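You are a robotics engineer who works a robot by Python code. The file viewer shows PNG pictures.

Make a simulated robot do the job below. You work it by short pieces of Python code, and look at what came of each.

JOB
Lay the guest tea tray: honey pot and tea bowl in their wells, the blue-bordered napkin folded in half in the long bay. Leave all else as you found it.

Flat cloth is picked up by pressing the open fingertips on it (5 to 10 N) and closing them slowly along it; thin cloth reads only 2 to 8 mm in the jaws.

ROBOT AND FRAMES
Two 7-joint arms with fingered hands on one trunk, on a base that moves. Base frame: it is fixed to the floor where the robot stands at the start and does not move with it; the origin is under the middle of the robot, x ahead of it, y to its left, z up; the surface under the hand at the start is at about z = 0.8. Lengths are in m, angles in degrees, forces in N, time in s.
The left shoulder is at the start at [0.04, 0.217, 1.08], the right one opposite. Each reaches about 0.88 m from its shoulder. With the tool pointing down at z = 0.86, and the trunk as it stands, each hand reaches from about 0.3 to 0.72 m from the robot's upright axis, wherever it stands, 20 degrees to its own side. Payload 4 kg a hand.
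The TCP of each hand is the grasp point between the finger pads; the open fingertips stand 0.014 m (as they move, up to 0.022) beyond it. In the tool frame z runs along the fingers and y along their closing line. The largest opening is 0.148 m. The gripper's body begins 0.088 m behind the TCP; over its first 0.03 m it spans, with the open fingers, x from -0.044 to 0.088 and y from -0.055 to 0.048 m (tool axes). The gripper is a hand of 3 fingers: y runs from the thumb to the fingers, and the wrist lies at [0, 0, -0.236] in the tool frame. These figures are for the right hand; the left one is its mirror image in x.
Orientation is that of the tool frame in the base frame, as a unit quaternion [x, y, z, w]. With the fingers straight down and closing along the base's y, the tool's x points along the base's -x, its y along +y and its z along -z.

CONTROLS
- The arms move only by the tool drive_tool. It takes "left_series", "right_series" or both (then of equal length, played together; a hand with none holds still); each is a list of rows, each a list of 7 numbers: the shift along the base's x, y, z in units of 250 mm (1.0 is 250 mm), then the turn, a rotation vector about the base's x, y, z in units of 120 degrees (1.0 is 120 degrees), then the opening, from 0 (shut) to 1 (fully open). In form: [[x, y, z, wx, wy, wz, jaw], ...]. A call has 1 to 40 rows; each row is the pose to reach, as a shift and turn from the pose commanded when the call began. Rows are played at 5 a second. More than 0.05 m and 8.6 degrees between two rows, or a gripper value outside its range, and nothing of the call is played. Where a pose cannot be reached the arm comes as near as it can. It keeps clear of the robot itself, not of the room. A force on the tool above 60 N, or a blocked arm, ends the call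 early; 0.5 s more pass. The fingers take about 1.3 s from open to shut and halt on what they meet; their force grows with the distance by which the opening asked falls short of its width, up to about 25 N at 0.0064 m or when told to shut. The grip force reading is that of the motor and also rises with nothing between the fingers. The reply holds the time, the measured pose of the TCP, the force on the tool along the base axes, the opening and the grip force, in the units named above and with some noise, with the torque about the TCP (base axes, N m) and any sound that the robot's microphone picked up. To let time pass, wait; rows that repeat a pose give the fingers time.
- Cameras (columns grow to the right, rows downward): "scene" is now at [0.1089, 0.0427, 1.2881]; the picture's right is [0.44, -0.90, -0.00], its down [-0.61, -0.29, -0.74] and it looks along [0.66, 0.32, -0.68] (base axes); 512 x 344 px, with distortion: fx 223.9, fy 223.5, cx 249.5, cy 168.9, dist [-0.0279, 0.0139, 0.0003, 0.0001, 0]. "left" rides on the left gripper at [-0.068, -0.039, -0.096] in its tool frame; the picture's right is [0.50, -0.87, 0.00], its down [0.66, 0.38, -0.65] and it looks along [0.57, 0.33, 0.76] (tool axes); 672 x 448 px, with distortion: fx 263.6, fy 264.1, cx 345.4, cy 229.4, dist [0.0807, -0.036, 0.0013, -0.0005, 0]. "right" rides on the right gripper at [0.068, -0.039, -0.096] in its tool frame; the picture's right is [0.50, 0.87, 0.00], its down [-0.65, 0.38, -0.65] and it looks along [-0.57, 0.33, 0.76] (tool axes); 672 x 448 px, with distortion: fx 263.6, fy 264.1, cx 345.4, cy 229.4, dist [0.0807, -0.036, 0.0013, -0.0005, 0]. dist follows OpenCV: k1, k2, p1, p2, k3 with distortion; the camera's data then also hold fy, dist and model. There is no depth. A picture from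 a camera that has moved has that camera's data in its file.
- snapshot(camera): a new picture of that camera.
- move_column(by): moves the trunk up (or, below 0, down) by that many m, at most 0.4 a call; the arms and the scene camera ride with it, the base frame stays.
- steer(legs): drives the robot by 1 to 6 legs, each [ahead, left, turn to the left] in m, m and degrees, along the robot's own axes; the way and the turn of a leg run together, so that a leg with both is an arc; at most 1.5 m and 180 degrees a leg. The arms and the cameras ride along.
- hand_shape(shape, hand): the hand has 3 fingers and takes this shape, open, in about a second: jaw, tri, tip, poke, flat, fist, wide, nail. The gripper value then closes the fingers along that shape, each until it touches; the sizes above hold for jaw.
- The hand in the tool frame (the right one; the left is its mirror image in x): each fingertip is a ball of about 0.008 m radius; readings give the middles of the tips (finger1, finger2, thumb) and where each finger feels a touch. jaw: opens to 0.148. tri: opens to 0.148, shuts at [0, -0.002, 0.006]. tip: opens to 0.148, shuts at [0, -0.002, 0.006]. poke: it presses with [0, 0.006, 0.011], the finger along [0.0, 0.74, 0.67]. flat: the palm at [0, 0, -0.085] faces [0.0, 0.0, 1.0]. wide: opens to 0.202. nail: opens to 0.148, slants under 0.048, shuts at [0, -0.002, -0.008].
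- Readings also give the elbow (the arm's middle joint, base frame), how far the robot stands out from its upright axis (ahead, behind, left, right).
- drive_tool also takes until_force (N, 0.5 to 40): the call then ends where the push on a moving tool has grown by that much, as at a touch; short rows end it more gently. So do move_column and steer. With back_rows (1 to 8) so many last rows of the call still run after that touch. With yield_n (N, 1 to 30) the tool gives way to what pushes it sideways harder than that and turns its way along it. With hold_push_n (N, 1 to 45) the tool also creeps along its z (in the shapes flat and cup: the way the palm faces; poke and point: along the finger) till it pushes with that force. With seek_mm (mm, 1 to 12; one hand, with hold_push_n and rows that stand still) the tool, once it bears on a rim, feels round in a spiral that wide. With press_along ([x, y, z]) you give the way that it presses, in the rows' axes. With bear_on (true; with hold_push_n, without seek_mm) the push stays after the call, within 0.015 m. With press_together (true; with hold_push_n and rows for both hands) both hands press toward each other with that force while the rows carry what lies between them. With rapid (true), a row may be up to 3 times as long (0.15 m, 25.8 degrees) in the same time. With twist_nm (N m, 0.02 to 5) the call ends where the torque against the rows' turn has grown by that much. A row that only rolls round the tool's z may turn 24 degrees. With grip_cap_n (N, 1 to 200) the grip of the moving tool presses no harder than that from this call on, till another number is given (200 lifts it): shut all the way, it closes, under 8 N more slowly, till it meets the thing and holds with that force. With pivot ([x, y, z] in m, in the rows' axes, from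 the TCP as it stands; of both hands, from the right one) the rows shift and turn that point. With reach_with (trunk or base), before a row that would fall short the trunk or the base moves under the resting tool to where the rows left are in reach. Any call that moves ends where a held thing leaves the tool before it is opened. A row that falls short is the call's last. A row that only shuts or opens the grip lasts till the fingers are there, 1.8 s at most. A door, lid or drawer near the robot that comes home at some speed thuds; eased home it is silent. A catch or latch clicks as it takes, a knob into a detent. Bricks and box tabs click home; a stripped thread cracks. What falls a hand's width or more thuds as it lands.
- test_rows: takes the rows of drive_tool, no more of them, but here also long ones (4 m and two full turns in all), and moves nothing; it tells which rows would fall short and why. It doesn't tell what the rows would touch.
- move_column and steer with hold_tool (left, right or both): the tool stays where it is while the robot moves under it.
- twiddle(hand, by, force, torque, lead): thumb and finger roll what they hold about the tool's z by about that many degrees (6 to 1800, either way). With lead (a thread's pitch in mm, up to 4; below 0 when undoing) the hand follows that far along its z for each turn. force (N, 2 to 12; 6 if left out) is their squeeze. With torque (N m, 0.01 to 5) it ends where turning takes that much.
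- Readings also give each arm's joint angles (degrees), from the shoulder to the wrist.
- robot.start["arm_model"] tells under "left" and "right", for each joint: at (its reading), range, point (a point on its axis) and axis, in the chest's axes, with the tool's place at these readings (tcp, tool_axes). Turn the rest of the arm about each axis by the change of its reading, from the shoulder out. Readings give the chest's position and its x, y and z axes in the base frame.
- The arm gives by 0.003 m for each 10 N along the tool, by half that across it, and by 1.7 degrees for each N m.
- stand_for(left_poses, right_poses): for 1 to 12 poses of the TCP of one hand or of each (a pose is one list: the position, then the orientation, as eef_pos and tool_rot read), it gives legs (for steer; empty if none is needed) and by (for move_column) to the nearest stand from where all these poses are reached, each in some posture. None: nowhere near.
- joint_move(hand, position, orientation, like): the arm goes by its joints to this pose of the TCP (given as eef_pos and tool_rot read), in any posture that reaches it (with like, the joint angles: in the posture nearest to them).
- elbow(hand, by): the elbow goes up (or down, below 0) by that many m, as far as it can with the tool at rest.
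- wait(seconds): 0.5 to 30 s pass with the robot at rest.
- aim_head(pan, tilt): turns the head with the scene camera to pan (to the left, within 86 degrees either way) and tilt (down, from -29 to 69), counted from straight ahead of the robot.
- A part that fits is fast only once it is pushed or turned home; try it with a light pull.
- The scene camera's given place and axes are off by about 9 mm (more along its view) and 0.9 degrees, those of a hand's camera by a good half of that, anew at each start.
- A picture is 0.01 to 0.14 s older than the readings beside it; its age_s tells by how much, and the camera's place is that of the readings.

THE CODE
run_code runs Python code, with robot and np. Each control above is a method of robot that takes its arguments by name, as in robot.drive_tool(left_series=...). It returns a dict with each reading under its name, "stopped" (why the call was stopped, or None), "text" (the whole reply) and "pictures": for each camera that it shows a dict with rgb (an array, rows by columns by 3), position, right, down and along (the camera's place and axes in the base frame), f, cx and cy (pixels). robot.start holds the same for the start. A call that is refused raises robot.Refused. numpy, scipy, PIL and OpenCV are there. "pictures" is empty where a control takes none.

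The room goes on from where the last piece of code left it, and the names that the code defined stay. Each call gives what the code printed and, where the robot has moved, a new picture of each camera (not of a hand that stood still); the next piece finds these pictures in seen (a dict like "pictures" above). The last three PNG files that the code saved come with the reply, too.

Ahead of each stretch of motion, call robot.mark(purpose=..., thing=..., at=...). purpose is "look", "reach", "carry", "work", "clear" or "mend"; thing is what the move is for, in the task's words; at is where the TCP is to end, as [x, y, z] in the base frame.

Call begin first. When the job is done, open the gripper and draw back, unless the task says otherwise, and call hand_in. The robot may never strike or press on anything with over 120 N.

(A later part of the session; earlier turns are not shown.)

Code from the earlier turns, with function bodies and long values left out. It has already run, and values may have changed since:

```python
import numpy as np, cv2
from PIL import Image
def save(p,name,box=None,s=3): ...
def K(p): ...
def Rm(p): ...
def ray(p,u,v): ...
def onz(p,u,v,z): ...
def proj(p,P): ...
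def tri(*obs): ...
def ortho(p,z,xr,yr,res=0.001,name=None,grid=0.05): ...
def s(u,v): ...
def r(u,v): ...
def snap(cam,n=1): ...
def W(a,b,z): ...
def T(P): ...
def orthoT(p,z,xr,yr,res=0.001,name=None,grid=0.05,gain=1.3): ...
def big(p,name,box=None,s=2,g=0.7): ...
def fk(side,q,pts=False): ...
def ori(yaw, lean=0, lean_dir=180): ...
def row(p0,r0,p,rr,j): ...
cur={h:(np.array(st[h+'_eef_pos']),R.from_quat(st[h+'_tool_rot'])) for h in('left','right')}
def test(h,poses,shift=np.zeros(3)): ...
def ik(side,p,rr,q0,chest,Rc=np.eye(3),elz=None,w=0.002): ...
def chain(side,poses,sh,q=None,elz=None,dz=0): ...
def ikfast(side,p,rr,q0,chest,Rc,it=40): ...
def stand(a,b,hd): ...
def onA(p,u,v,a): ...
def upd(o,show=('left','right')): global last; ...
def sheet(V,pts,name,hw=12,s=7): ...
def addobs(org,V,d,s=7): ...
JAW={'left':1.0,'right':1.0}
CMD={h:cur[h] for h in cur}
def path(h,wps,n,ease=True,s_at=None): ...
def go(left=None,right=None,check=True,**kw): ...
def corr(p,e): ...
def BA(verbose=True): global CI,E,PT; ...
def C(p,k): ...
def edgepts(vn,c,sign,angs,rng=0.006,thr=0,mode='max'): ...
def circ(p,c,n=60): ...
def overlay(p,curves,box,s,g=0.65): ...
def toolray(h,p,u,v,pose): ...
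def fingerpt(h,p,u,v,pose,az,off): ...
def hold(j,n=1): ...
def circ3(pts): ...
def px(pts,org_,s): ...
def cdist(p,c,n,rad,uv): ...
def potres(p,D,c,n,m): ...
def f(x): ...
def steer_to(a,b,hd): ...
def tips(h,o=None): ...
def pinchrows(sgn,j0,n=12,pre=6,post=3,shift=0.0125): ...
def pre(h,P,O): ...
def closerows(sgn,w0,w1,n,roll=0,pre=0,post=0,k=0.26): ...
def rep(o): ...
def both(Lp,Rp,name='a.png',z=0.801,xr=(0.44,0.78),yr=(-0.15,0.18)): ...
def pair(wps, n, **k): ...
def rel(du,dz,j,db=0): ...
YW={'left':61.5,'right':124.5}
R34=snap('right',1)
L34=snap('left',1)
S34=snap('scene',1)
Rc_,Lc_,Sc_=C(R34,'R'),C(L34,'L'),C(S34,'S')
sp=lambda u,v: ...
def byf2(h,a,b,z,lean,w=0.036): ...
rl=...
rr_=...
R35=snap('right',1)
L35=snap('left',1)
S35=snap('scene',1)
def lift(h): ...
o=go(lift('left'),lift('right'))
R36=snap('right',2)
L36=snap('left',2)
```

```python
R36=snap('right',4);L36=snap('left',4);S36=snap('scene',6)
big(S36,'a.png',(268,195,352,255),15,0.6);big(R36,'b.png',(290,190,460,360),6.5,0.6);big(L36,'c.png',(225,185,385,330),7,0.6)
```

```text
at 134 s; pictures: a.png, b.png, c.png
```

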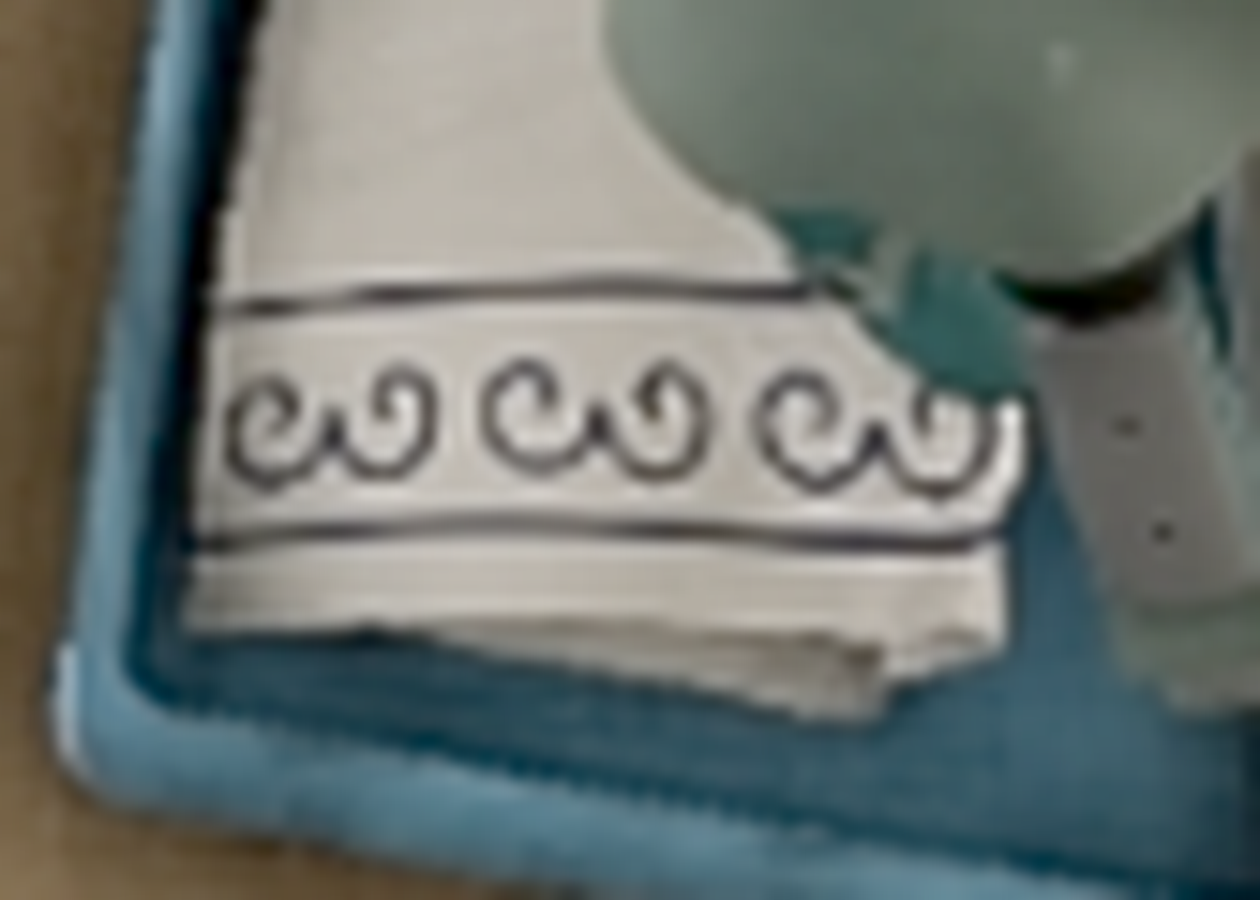

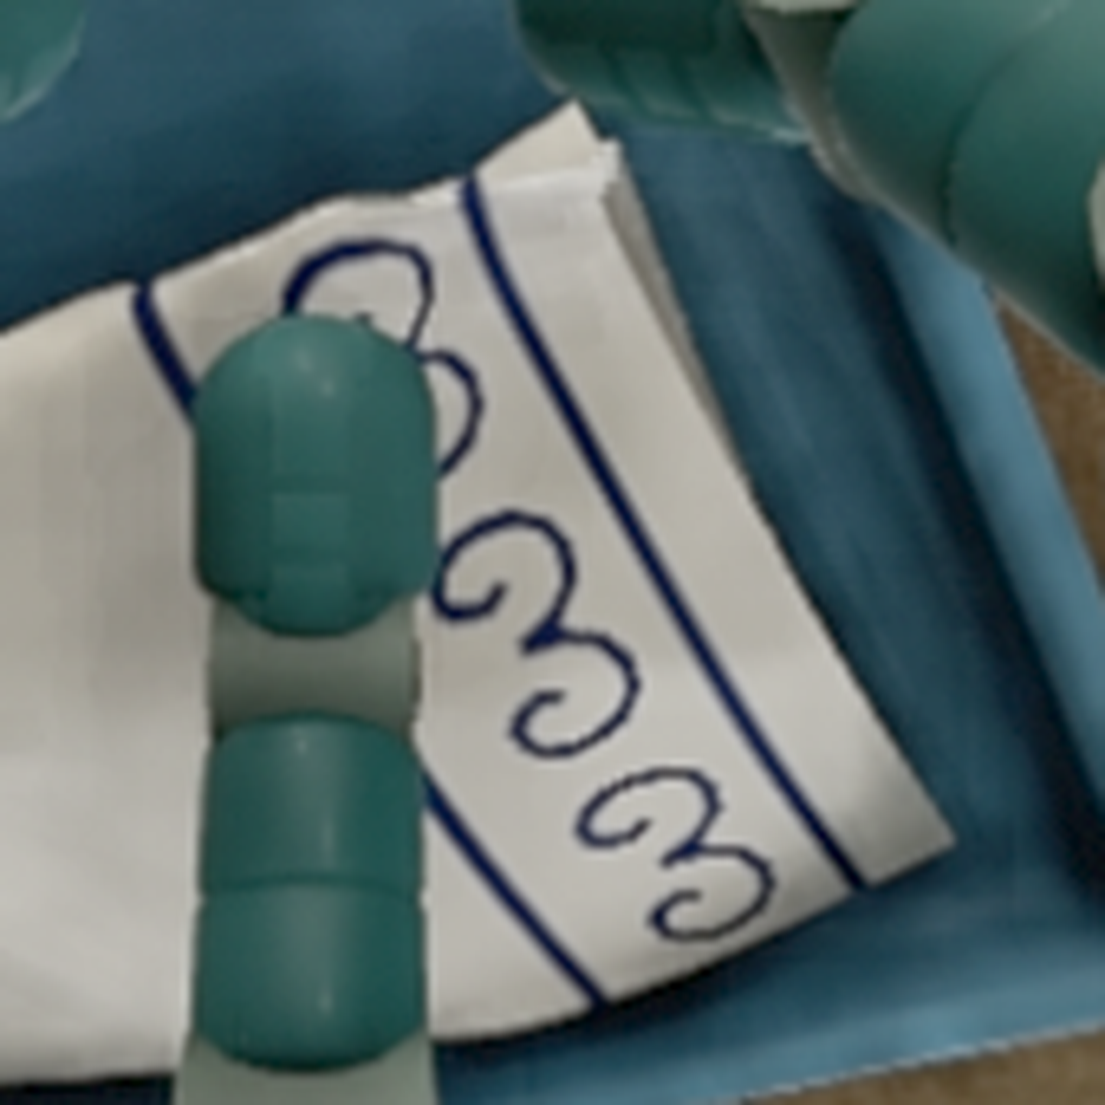

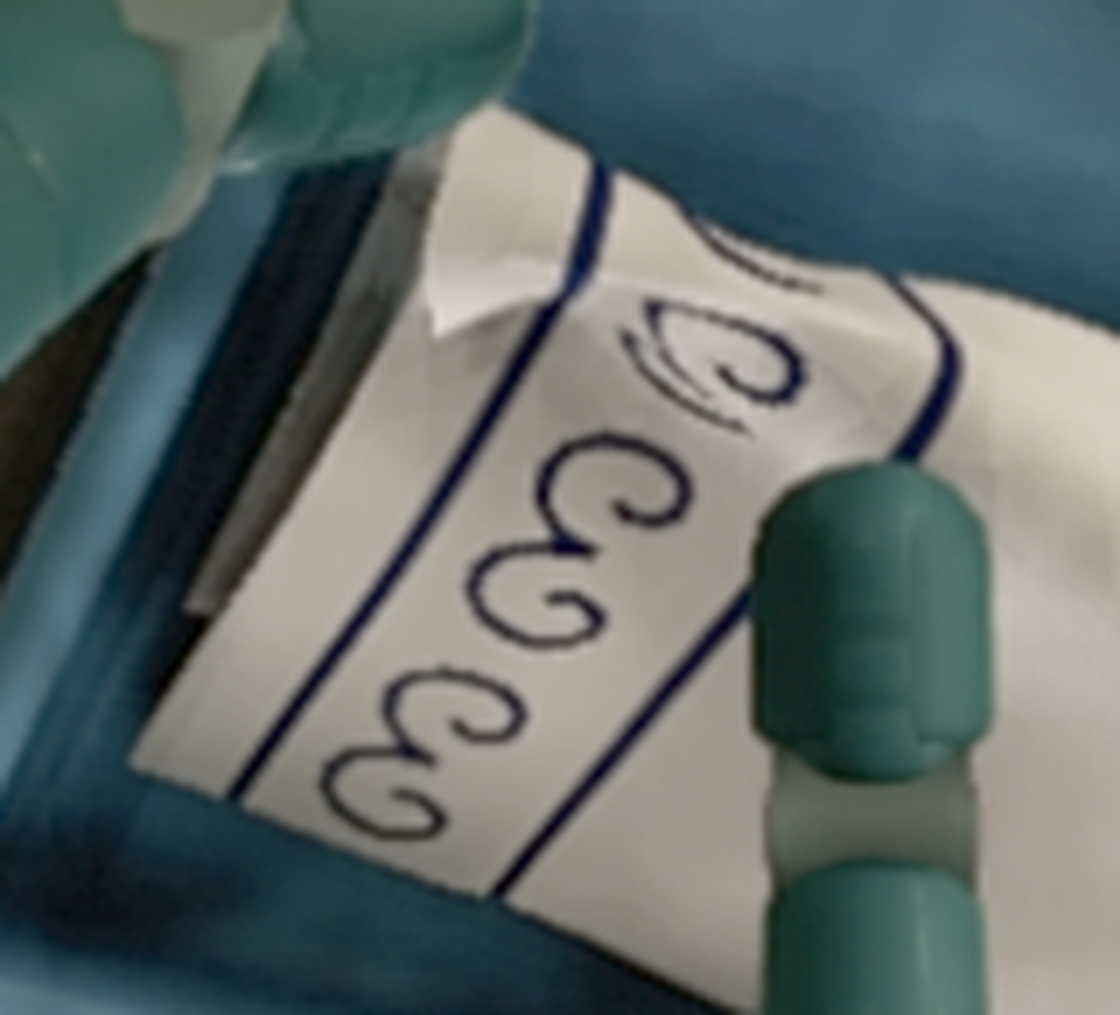

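```python
Rc_,Lc_,Sc_=C(R36,'R'),C(L36,'L'),C(S36,'S')
sp=lambda u,v:(Sc_,*px([(u,v)],(268,195),15)[0]);rp=lambda u,v:(Rc_,*px([(u,v)],(290,190),6.5)[0]);lp=lambda u,v:(Lc_,*px([(u,v)],(225,185),7)[0])
for n,obs in[('top corner',[sp(185,632),rp(955,843)]),('thick end',[sp(215,305),rp(603,1003),(Lc_,414.5,365.5)]),('cusp1',[sp(333,432),rp(690,848)]),('cusp2',[sp(598,428),rp(548,640)]),('cusp3',[sp(878,440),rp(415,355)]),('apex',[sp(1005,640),rp(573,100)]),('kink1',[sp(885,715),rp(618,143)]),
  ('far top corner',[lp(128,767),(Rc_,211,368)]),('far thick end',[lp(495,897),(Rc_,248.5,360.5)]),('far cusp1',[lp(412,757),(Rc_,219,351)]),('far cusp2',[lp(565,550),(Rc_,191.5,328.5)])]:
    X,e=tri(*obs);print(n,T(X),e)
print('far lower corner',T(onz(*lp(185,610),.807)))
```

```text
top corner [ 0.5115 -0.1604  0.8071] [0.0009, 0.0009]
thick end [ 0.56   -0.1572  0.8205] [0.0011, 0.0018, 0.0011]
cusp1 [ 0.5404 -0.1776  0.8231] [0.0011, 0.0011]
cusp2 [ 0.5425 -0.2146  0.8363] [0.0005, 0.0005]
cusp3 [ 0.5417 -0.2529  0.8473] [0.0015, 0.0015]
apex [ 0.5169 -0.2714  0.843 ] [0.0013, 0.0013]
kink1 [ 0.5173 -0.2618  0.8142] [0.0005, 0.0005]
far top corner [ 0.7514 -0.1673  0.8067] [0.0014, 0.0014]
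far thick end [ 0.7018 -0.1658  0.8087] [0.0012, 0.0012]
far cusp1 [ 0.7224 -0.1864  0.8152] [0.0025, 0.0025]
far cusp2 [ 0.7214 -0.2236  0.8292] [0.0016, 0.0016]
far lower corner [ 0.7537 -0.1881  0.807 ]
at 134 s; pictures: none, as the robot has not moved
```

```python
for h in cur: CMD[h]=cur[h]
wv=0.012
rl=path('left',[byf2('left',.714,-.254,.862,25,wv),byf2('left',.714,-.256,.846,25,wv),byf2('left',.714,-.268,.839,25,wv),byf2('left',.714,-.279,.830,25,wv),byf2('left',.714,-.285,.820,25,wv)],15)
rr_=path('right',[byf2('right',.544,-.252,.866,34,wv),byf2('right',.544,-.254,.850,34,wv),byf2('right',.544,-.268,.842,34,wv),byf2('right',.544,-.281,.831,34,wv),byf2('right',.544,-.288,.820,34,wv)],15)
robot.mark(purpose='work',thing='napkin',at=list(byf2('left',.714,-.285,.816,25,wv)[0]))
o=go(rl,rr_);rep(o)
R37=snap('right',1);L37=snap('left',1)
o=go(hold(wv/.148,9),hold(wv/.148,9),hold_push_n=7,press_along=[0,0,-1]);rep(o)
R38=snap('right',1);L38=snap('left',1)
big(R38,'a.png',None,2);big(L38,'b.png',None,2)
```

```text
t 137.0 stopped: stopped in row 14 (left hand): the held thing left the tool; the commanded pose is now the measured one base [0.2172, -0.0811, 15.9] chest [0.2227, -0.0779, 1.0829]
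left T [ 0.72   -0.287   0.8421] yaw 59.0 z [ 0.002 -0.427 -0.904] F [0.3, 1.1, -0.2] tq [0.0, -0.02, 0.0] w 0.0124 gf 0.1 q [75.5, 14.4, -70.1, 81.0, -127.3, 95.0, -76.8] elb [0.595 0.065 1.005]
right T [ 0.5365 -0.2872  0.8423] yaw 129.6 z [ 0.003 -0.557 -0.83 ] F [0.1, 0.3, 0.9] tq [-0.01, -0.01, 0.01] w 0.0119 gf 0.1 q [106.9, -0.4, -116.5, 110.8, -116.2, 114.4, 113.9] elb [ 0.533 -0.399  1.177]
   left joints allow a turn about the tool's z of : [100.0, -270.0]
   right joints allow a turn about the tool's z of : [90.0, -290.0]
   stopped in row 14 (left hand) : the held thing left the tool; the commanded pose is now the measured one
  err mm [0. 0. 0.] deg 0.0
  err mm [0. 0. 0.] deg 0.0
left tips [[0.7338, -0.2889, 0.8367], [0.7126, -0.2787, 0.8316], [0.7142, -0.3009, 0.8427]] F [ 0.7  0.9 -0.2] torque about fold line, across -0.01 -0.02
right tips [[0.5234, -0.2921, 0.8392], [0.5426, -0.2804, 0.8305], [0.5448, -0.3, 0.8435]] F [0.2 0.2 0.9] torque about fold line, across -0.01 -0.01
t 139.9 stopped: None base [0.2171, -0.0811, 15.9] chest [0.2213, -0.0774, 1.0834]
left T [ 0.7199 -0.2859  0.824 ] yaw 59.0 z [ 0.002 -0.427 -0.904] F [-0.7, -0.1, 6.2] tq [0.0, 0.02, 0.02] w 0.0124 gf 0.2 q [73.8, 14.3, -70.6, 80.3, -127.7, 93.1, -77.1] elb [0.592 0.064 0.994]
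right T [ 0.536  -0.2863  0.8271] yaw 129.5 z [ 0.002 -0.556 -0.831] F [0.8, 0.9, 3.9] tq [0.03, 0.0, -0.04] w 0.0119 gf 0.1 q [104.9, -0.9, -117.6, 110.1, -117.6, 113.4, 115.1] elb [ 0.537 -0.397  1.168]
   left_mean force : [-0.28, 0.14, 2.39]
   right_mean force : [0.24, 0.29, 0.88]
   left joints allow a turn about the tool's z of : [100.0, -270.0]
   right joints allow a turn about the tool's z of : [90.0, -290.0]
  err mm [0. 0. 0.] deg 0.0
  err mm [0. 0. 0.] deg 0.0
left tips [[0.7348, -0.2878, 0.8185], [0.7132, -0.2796, 0.8171], [0.713, -0.3004, 0.8239]] F [-0.7  0.2  6.2] torque about fold line, across 0.01 0.02
right tips [[0.5229, -0.2912, 0.824], [0.5418, -0.281, 0.8171], [0.5443, -0.2991, 0.8283]] F [1.1 0.5 3.9] torque about fold line, across 0.03 -0.01
at 140 s; pictures: scene, right, left, a.png, b.png
```

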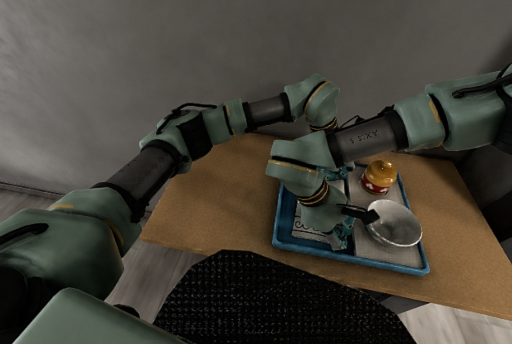

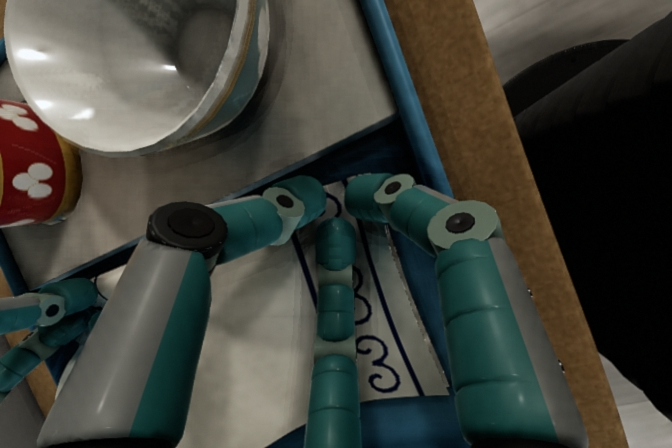

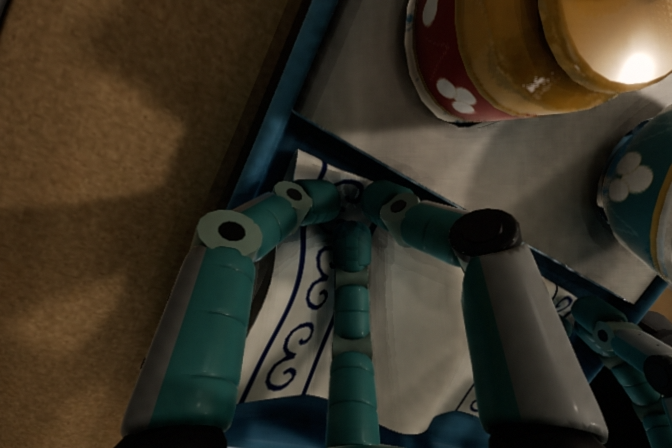

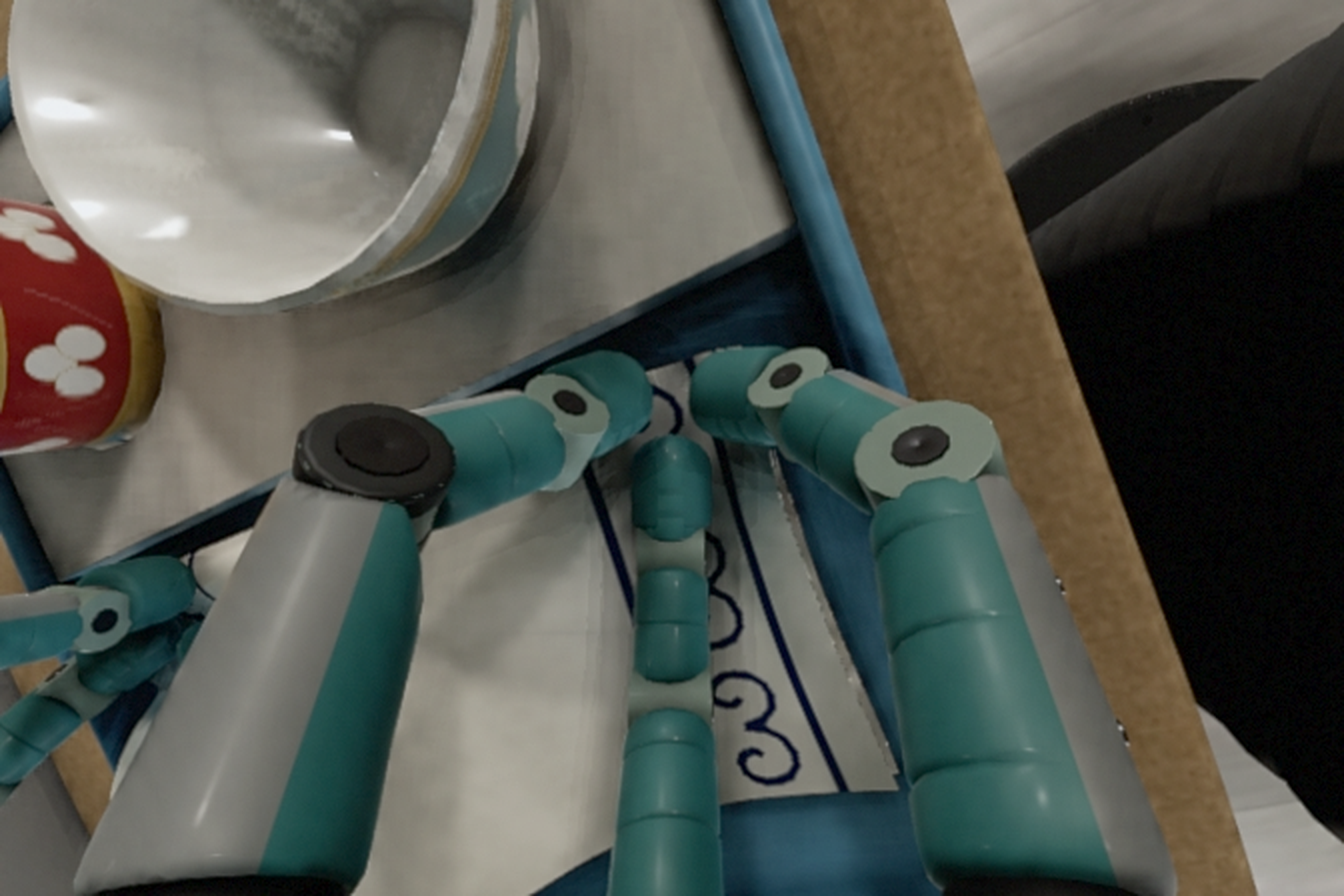

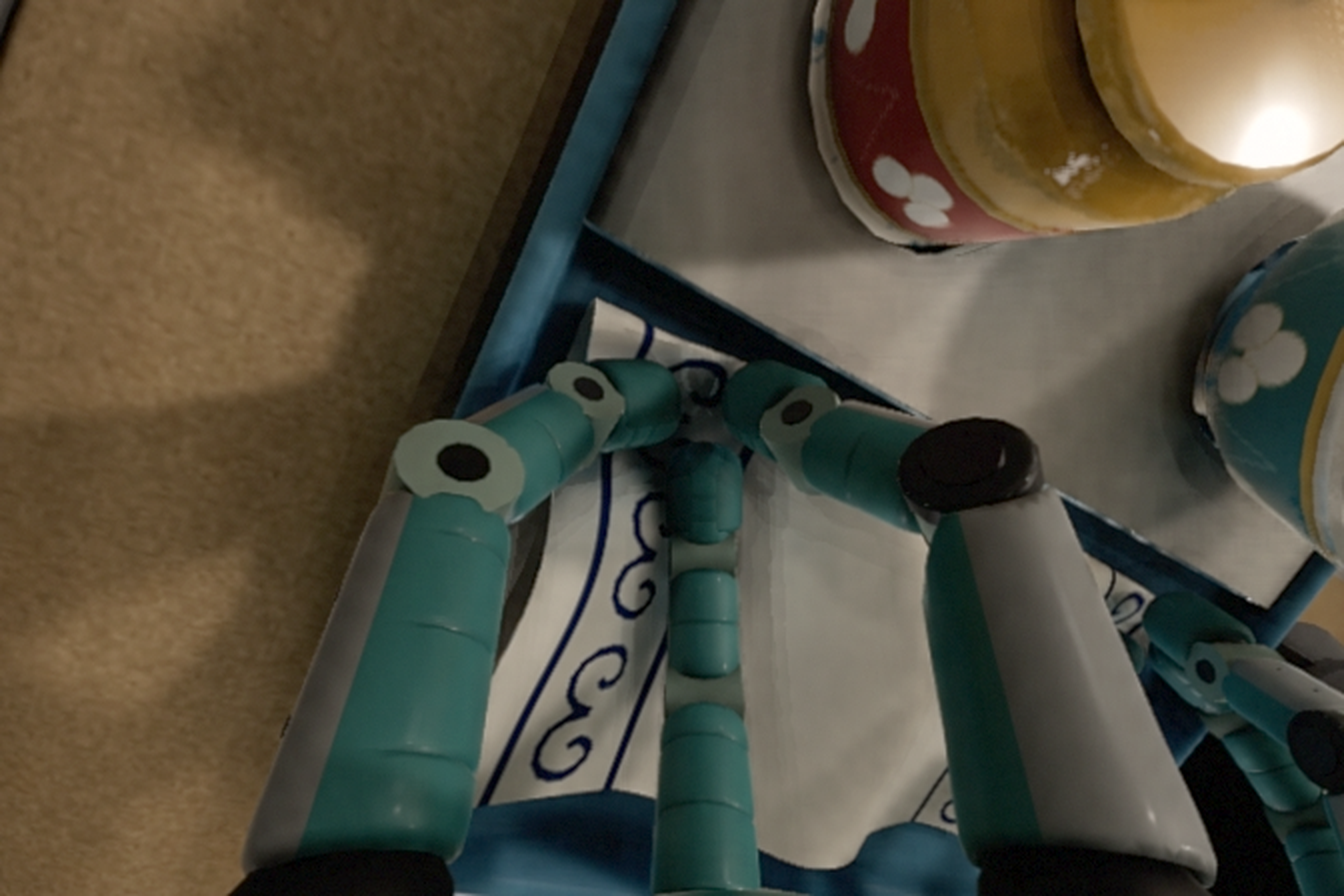

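```python
S=snap('scene',3);Lp=snap('left',3);Rp=snap('right',3)
big(S,'s.png',s=2)
big(Lp,'l.png',s=2)
big(Rp,'r.png',s=2)
print(tips('left'),tips('right'))
```

```text
[[ 0.7348 -0.2878  0.8185]
 [ 0.7132 -0.2796  0.8171]
 [ 0.713  -0.3004  0.8239]] [[ 0.5229 -0.2912  0.824 ]
 [ 0.5418 -0.281   0.8171]
 [ 0.5443 -0.2991  0.8283]]
at 140 s; pictures: s.png, l.png, r.png
```

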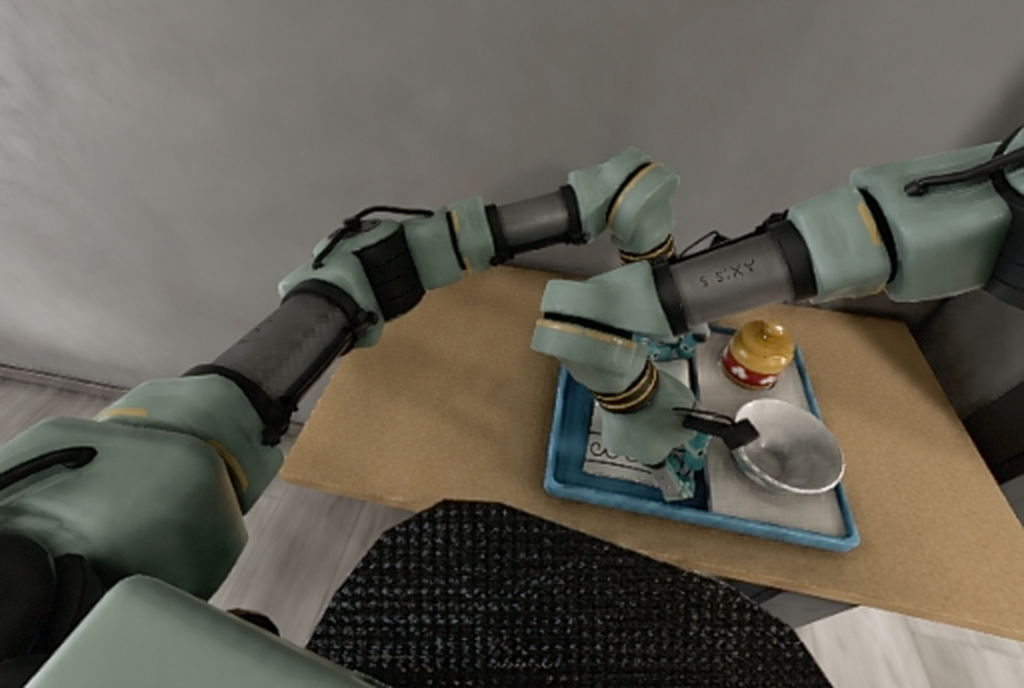

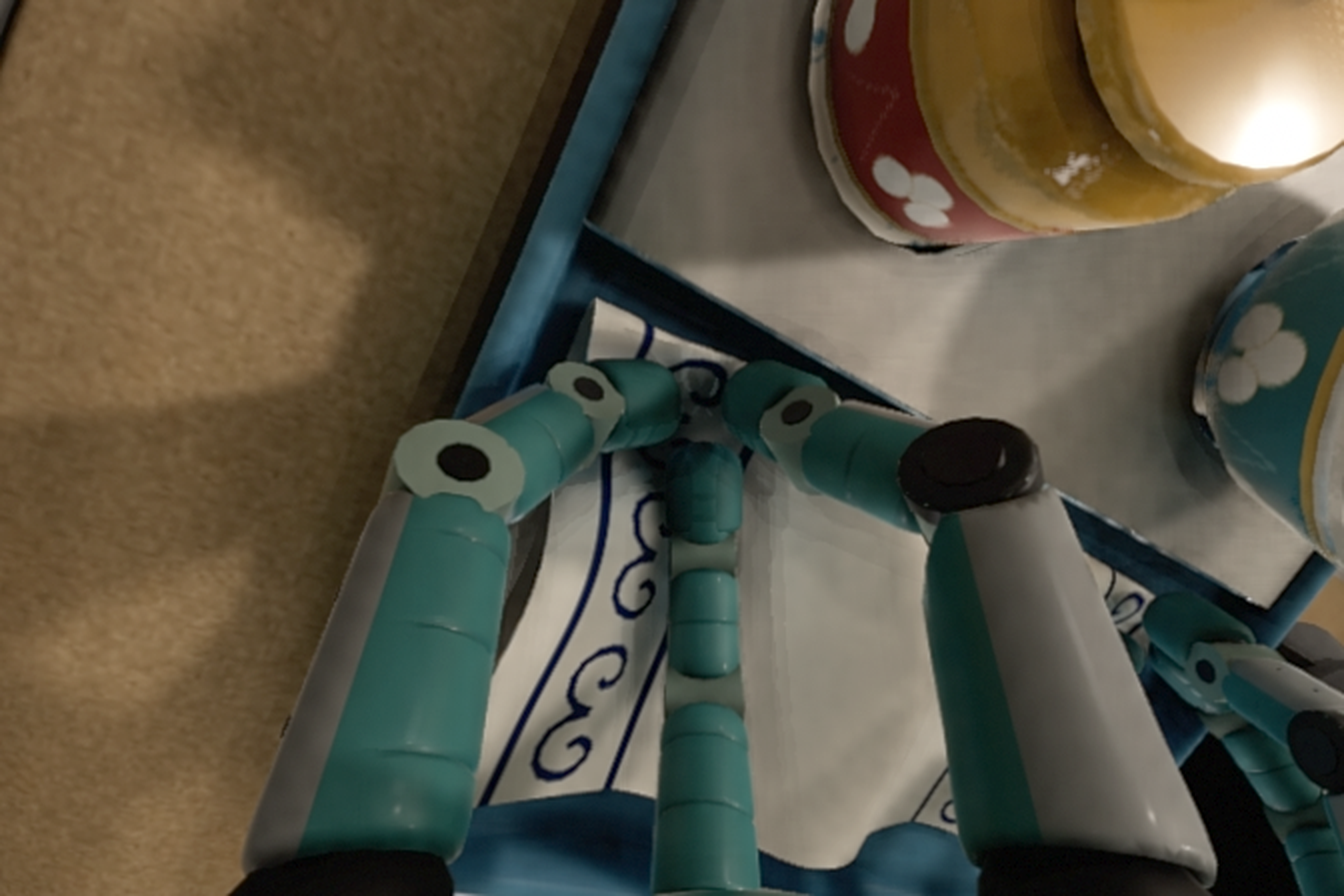

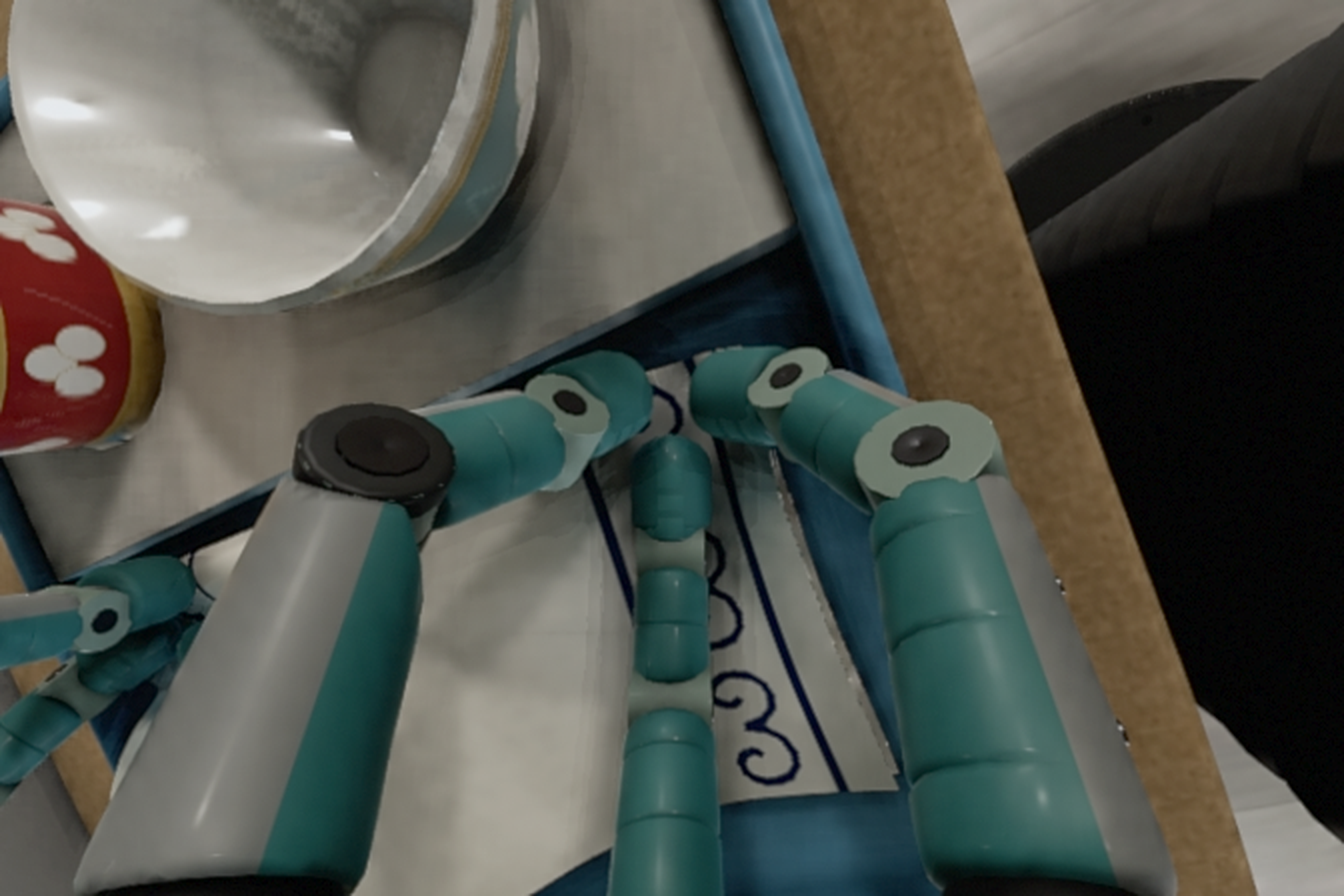

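```python
for h in cur: CMD[h]=cur[h]
robot.mark(purpose='work',thing='blue-bordered napkin: press the fold',at=[float(v) for v in cur['right'][0]])
o=go(hold(JAW['left'],6),hold(JAW['right'],6),hold_push_n=7,press_along=[0,0,-1])
for h in cur: CMD[h]=cur[h]
t=T(cur['right'][0])
robot.mark(purpose='clear',thing='blue-bordered napkin',at=[float(v) for v in W(t[0],t[1]+.012,t[2]+.06)])
o=go(lift('left'),lift('right'))
S=snap('scene',3);Lp=snap('left',3);Rp=snap('right',3)
big(S,'s.png',s=2)
big(Lp,'l.png',s=2)
big(Rp,'r.png',s=2)
```

```text
t 141.8 stopped: None base [0.2171, -0.0811, 15.9] chest [0.2212, -0.077, 1.0834]
left T [ 0.7208 -0.2876  0.8274] yaw 58.7 z [ 0.    -0.423 -0.906] F [1.4, -1.5, 9.1] tq [0.0, 0.06, 0.0] w 0.0124 gf 0.1 q [74.2, 13.9, -70.8, 79.8, -127.6, 93.4, -77.3] elb [0.595 0.059 0.999]
right T [ 0.5364 -0.2866  0.8276] yaw 129.5 z [ 0.004 -0.555 -0.832] F [0.4, 0.0, 8.9] tq [0.13, -0.02, 0.05] w 0.012 gf 0.1 q [104.9, -0.9, -117.6, 109.9, -117.6, 113.4, 114.9] elb [ 0.537 -0.397  1.168]
   left_mean force : [0.12, -0.76, 7.8]
   right_mean force : [0.51, 0.82, 7.08]
   left joints allow a turn about the tool's z of : [100.0, -270.0]
   right joints allow a turn about the tool's z of : [90.0, -290.0]
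  err mm [0. 0. 0.] deg 0.0
  err mm [0. 0. 0.] deg 0.0
t 144.1 stopped: None base [0.2171, -0.0811, 15.9] chest [0.2228, -0.0788, 1.0835]
left T [ 0.719  -0.2731  0.8831] yaw 59.0 z [ 0.    -0.42  -0.908] F [0.0, 0.5, 0.1] tq [0.02, -0.01, 0.0] w 0.0129 gf 0.1 q [80.2, 16.0, -70.1, 82.6, -124.3, 98.1, -76.9] elb [0.601 0.077 1.033]
right T [ 0.5371 -0.2747  0.8846] yaw 129.6 z [ 0.001 -0.559 -0.829] F [-0.5, 0.4, 0.5] tq [0.01, -0.04, -0.02] w 0.0124 gf 0.1 q [111.8, -1.3, -113.2, 109.6, -112.2, 117.1, 110.4] elb [ 0.521 -0.392  1.208]
   left joints allow a turn about the tool's z of : [100.0, -270.0]
   right joints allow a turn about the tool's z of : [90.0, -280.0]
  err mm [-1.8  2.5 -4.3] deg 0.3
  err mm [ 0.7 -0.1 -3. ] deg 0.32
at 144 s; pictures: scene, right, left, s.png, l.png, r.png
```

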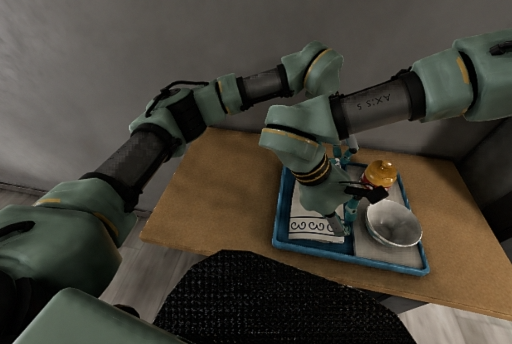

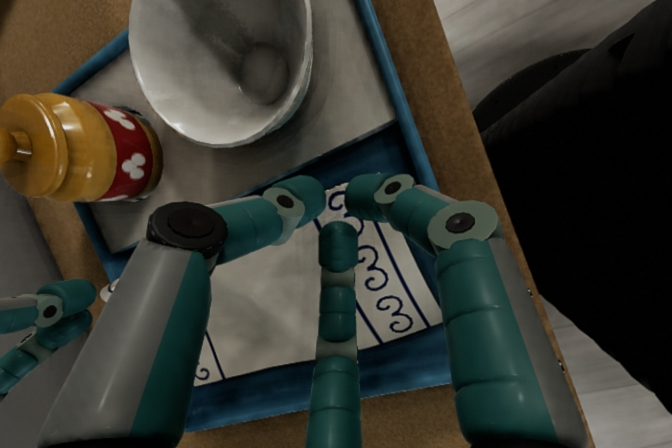

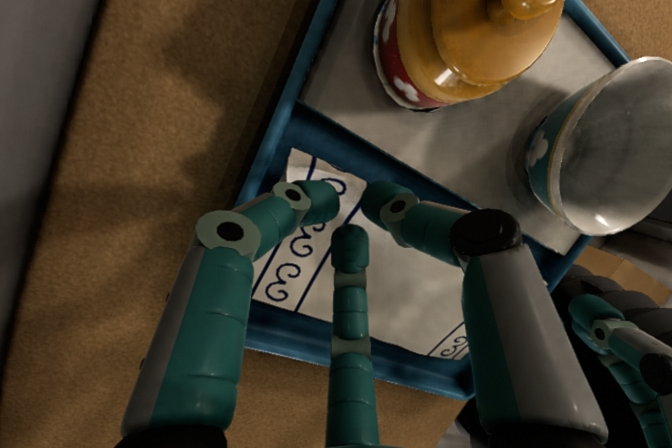

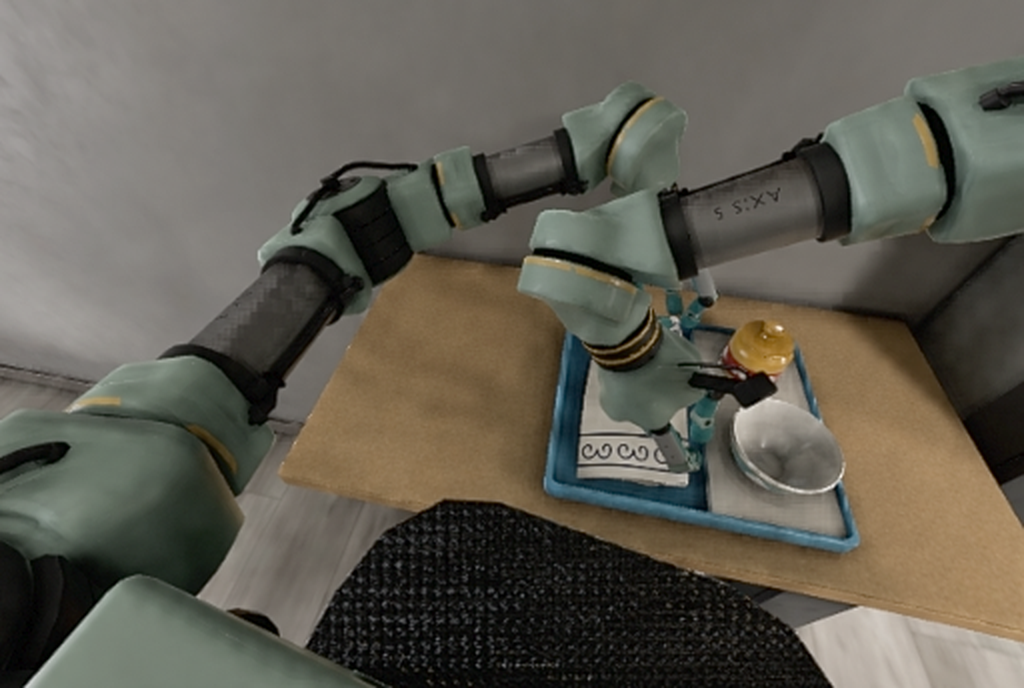

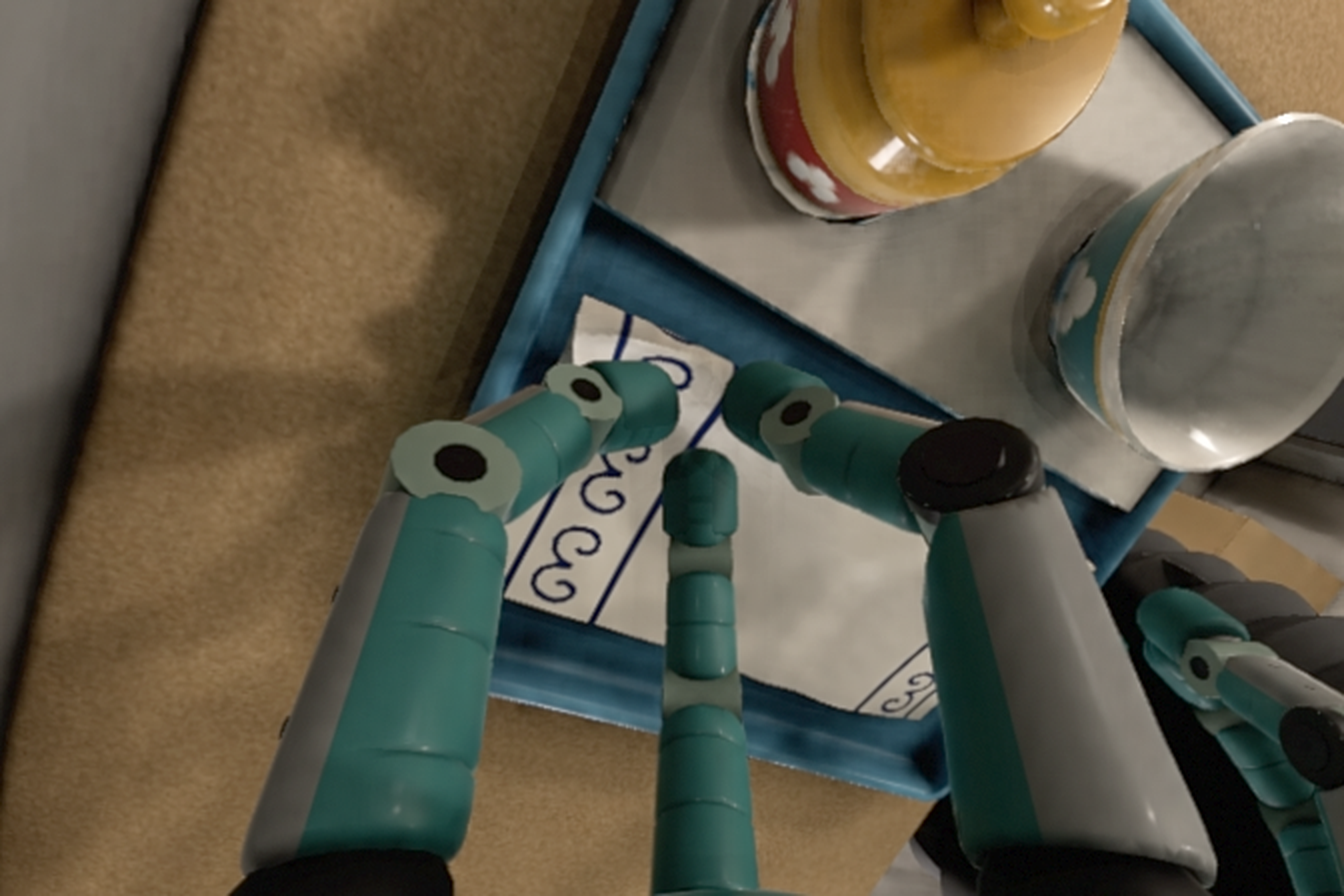

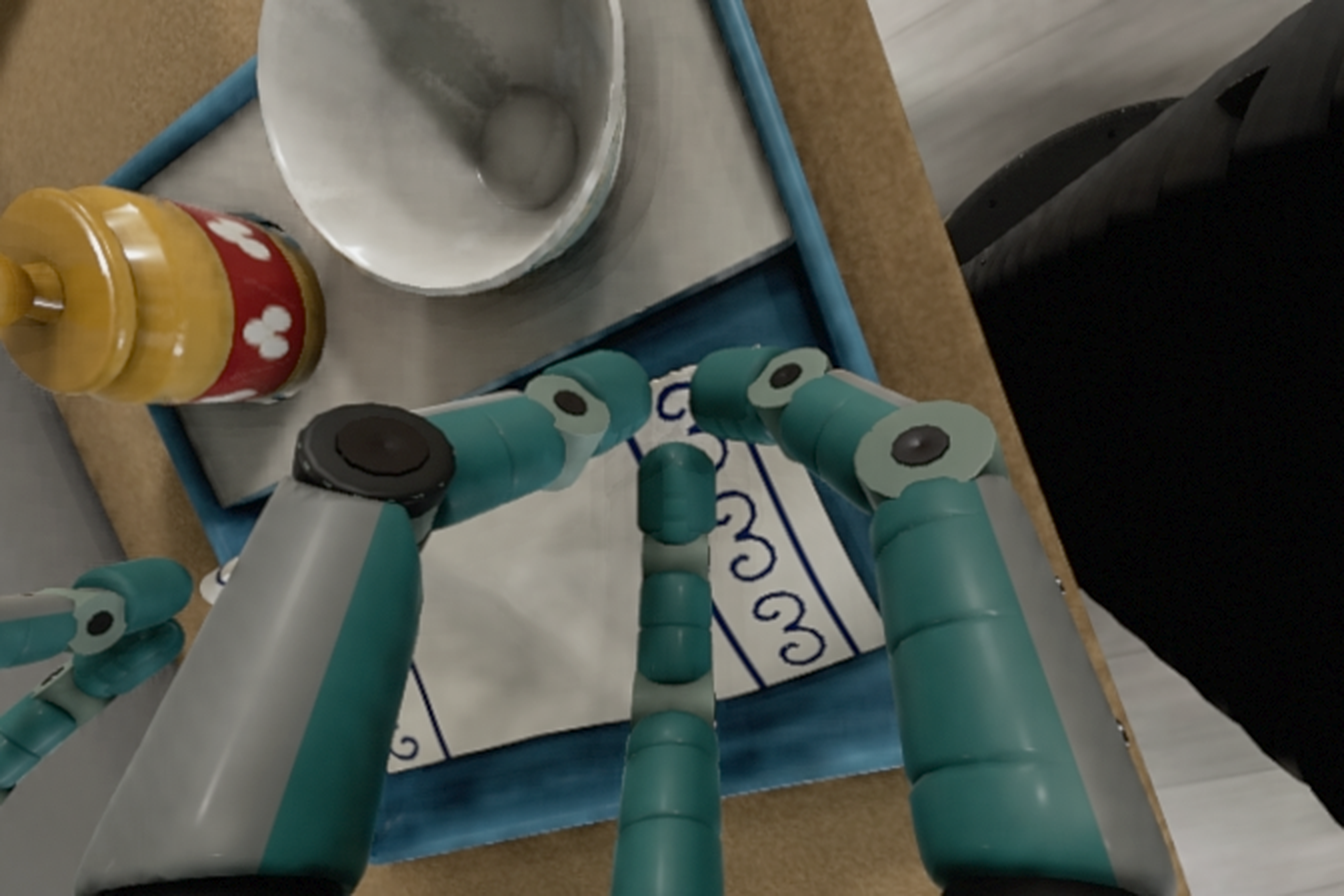

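```python
ims=[orthoT(C(p_,k),0.808,(0.47,0.79),(-0.35,-0.12),0.0005,grid=0.02,gain=1.4) for p_,k in((Lp,'L'),(Rp,'R'),(S,'S'))]
Image.fromarray(np.hstack(ims)).save('a.png')
S8=snap('scene',8)
big(S8,'s.png',box=(265,190,375,260),s=10)
```

```text
at 144 s; pictures: a.png, s.png
```

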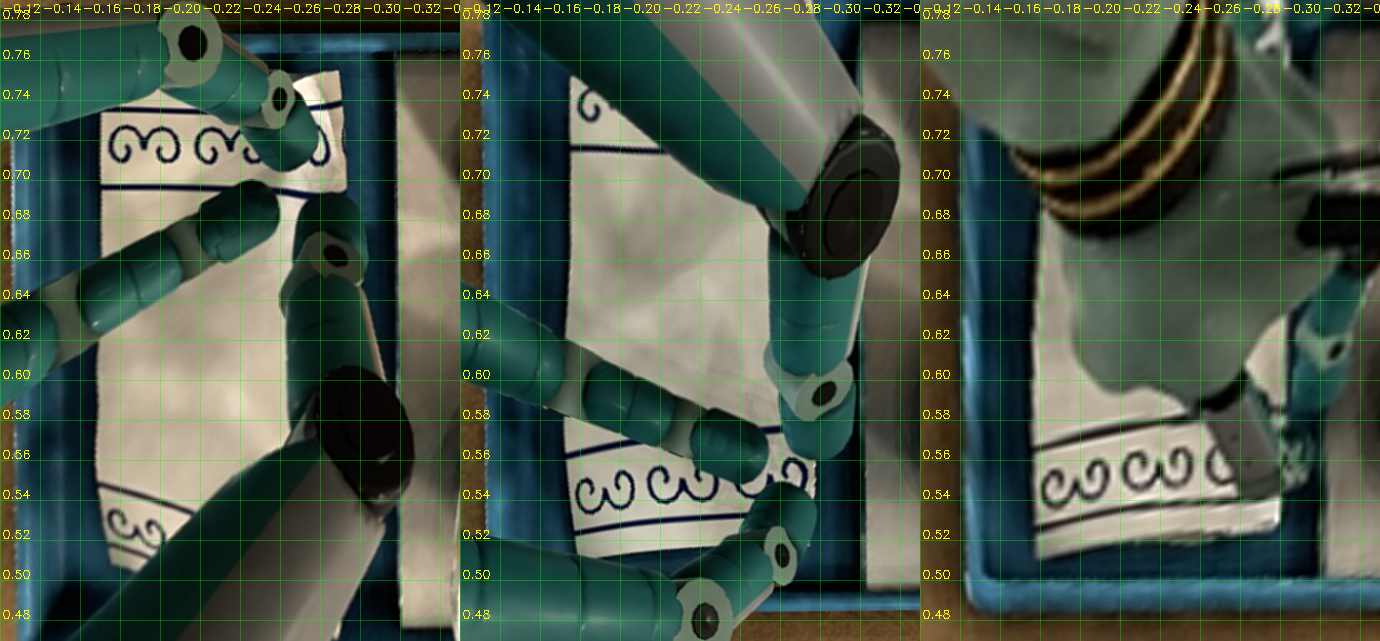

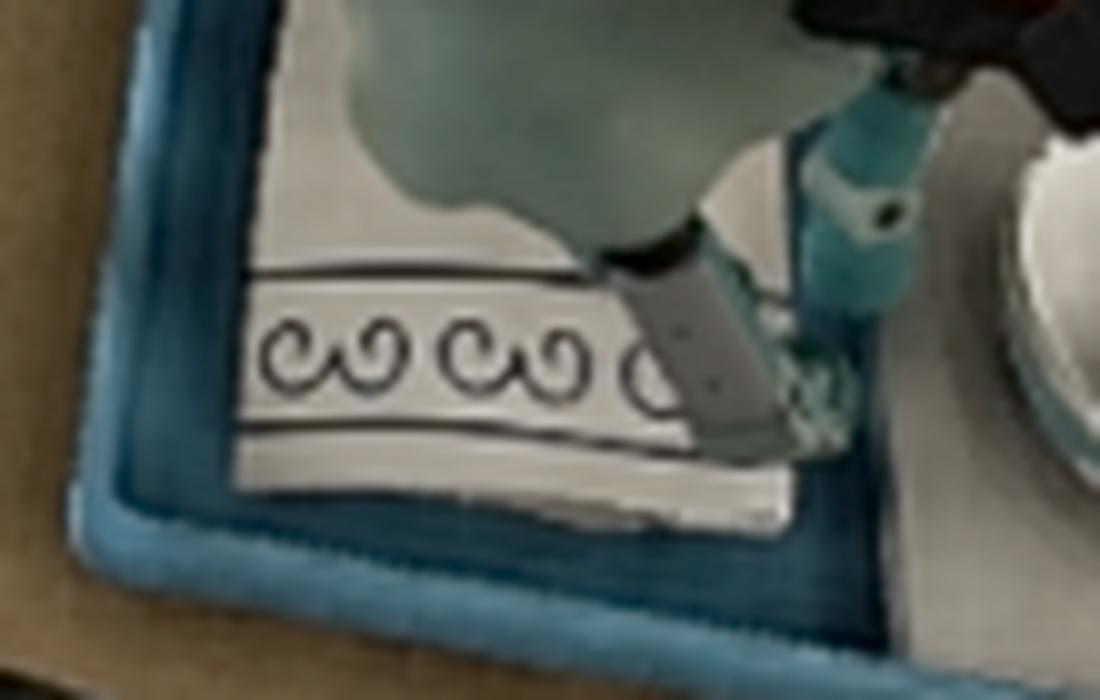

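```python
Lp0,Rp0,S0=Lp,Rp,S8
o=robot.wait(seconds=2);upd(o,[])
S=snap('scene',8);Lp=snap('left',4);Rp=snap('right',4)
ims=[orthoT(C(p_,k),0.808,(0.47,0.79),(-0.35,-0.12),0.0005,grid=0.02,gain=1.4) for p_,k in((Lp,'L'),(Rp,'R'),(S,'S'))]
Image.fromarray(np.hstack(ims)).save('a.png')
big(Lp,'l.png',box=(230,120,480,380),s=4)
big(Rp,'r.png',box=(200,160,470,400),s=4)
for p_,k in((Lp,'L'),(Rp,'R'),(S,'S')): print(k,T(C(p_,k)['position']))
print(np.abs(Lp['rgb'].astype(float)-Lp0['rgb']).mean(),np.abs(Rp['rgb'].astype(float)-Rp0['rgb']).mean())
```

```text
t 146.1 stopped: None base [0.2171, -0.0811, 15.9] chest [0.2228, -0.0788, 1.0835]
   left_mean force : [-0.05, -0.11, -0.08]
   right_mean force : [-0.14, -0.04, 0.13]
L [ 0.7635 -0.2935  1.0016]
R [ 0.4994 -0.2776  0.9985]
S [ 0.2806 -0.1386  1.2827]
1.8882411688633787 2.520651750283447
at 146 s; pictures: scene, a.png, l.png, r.png
```

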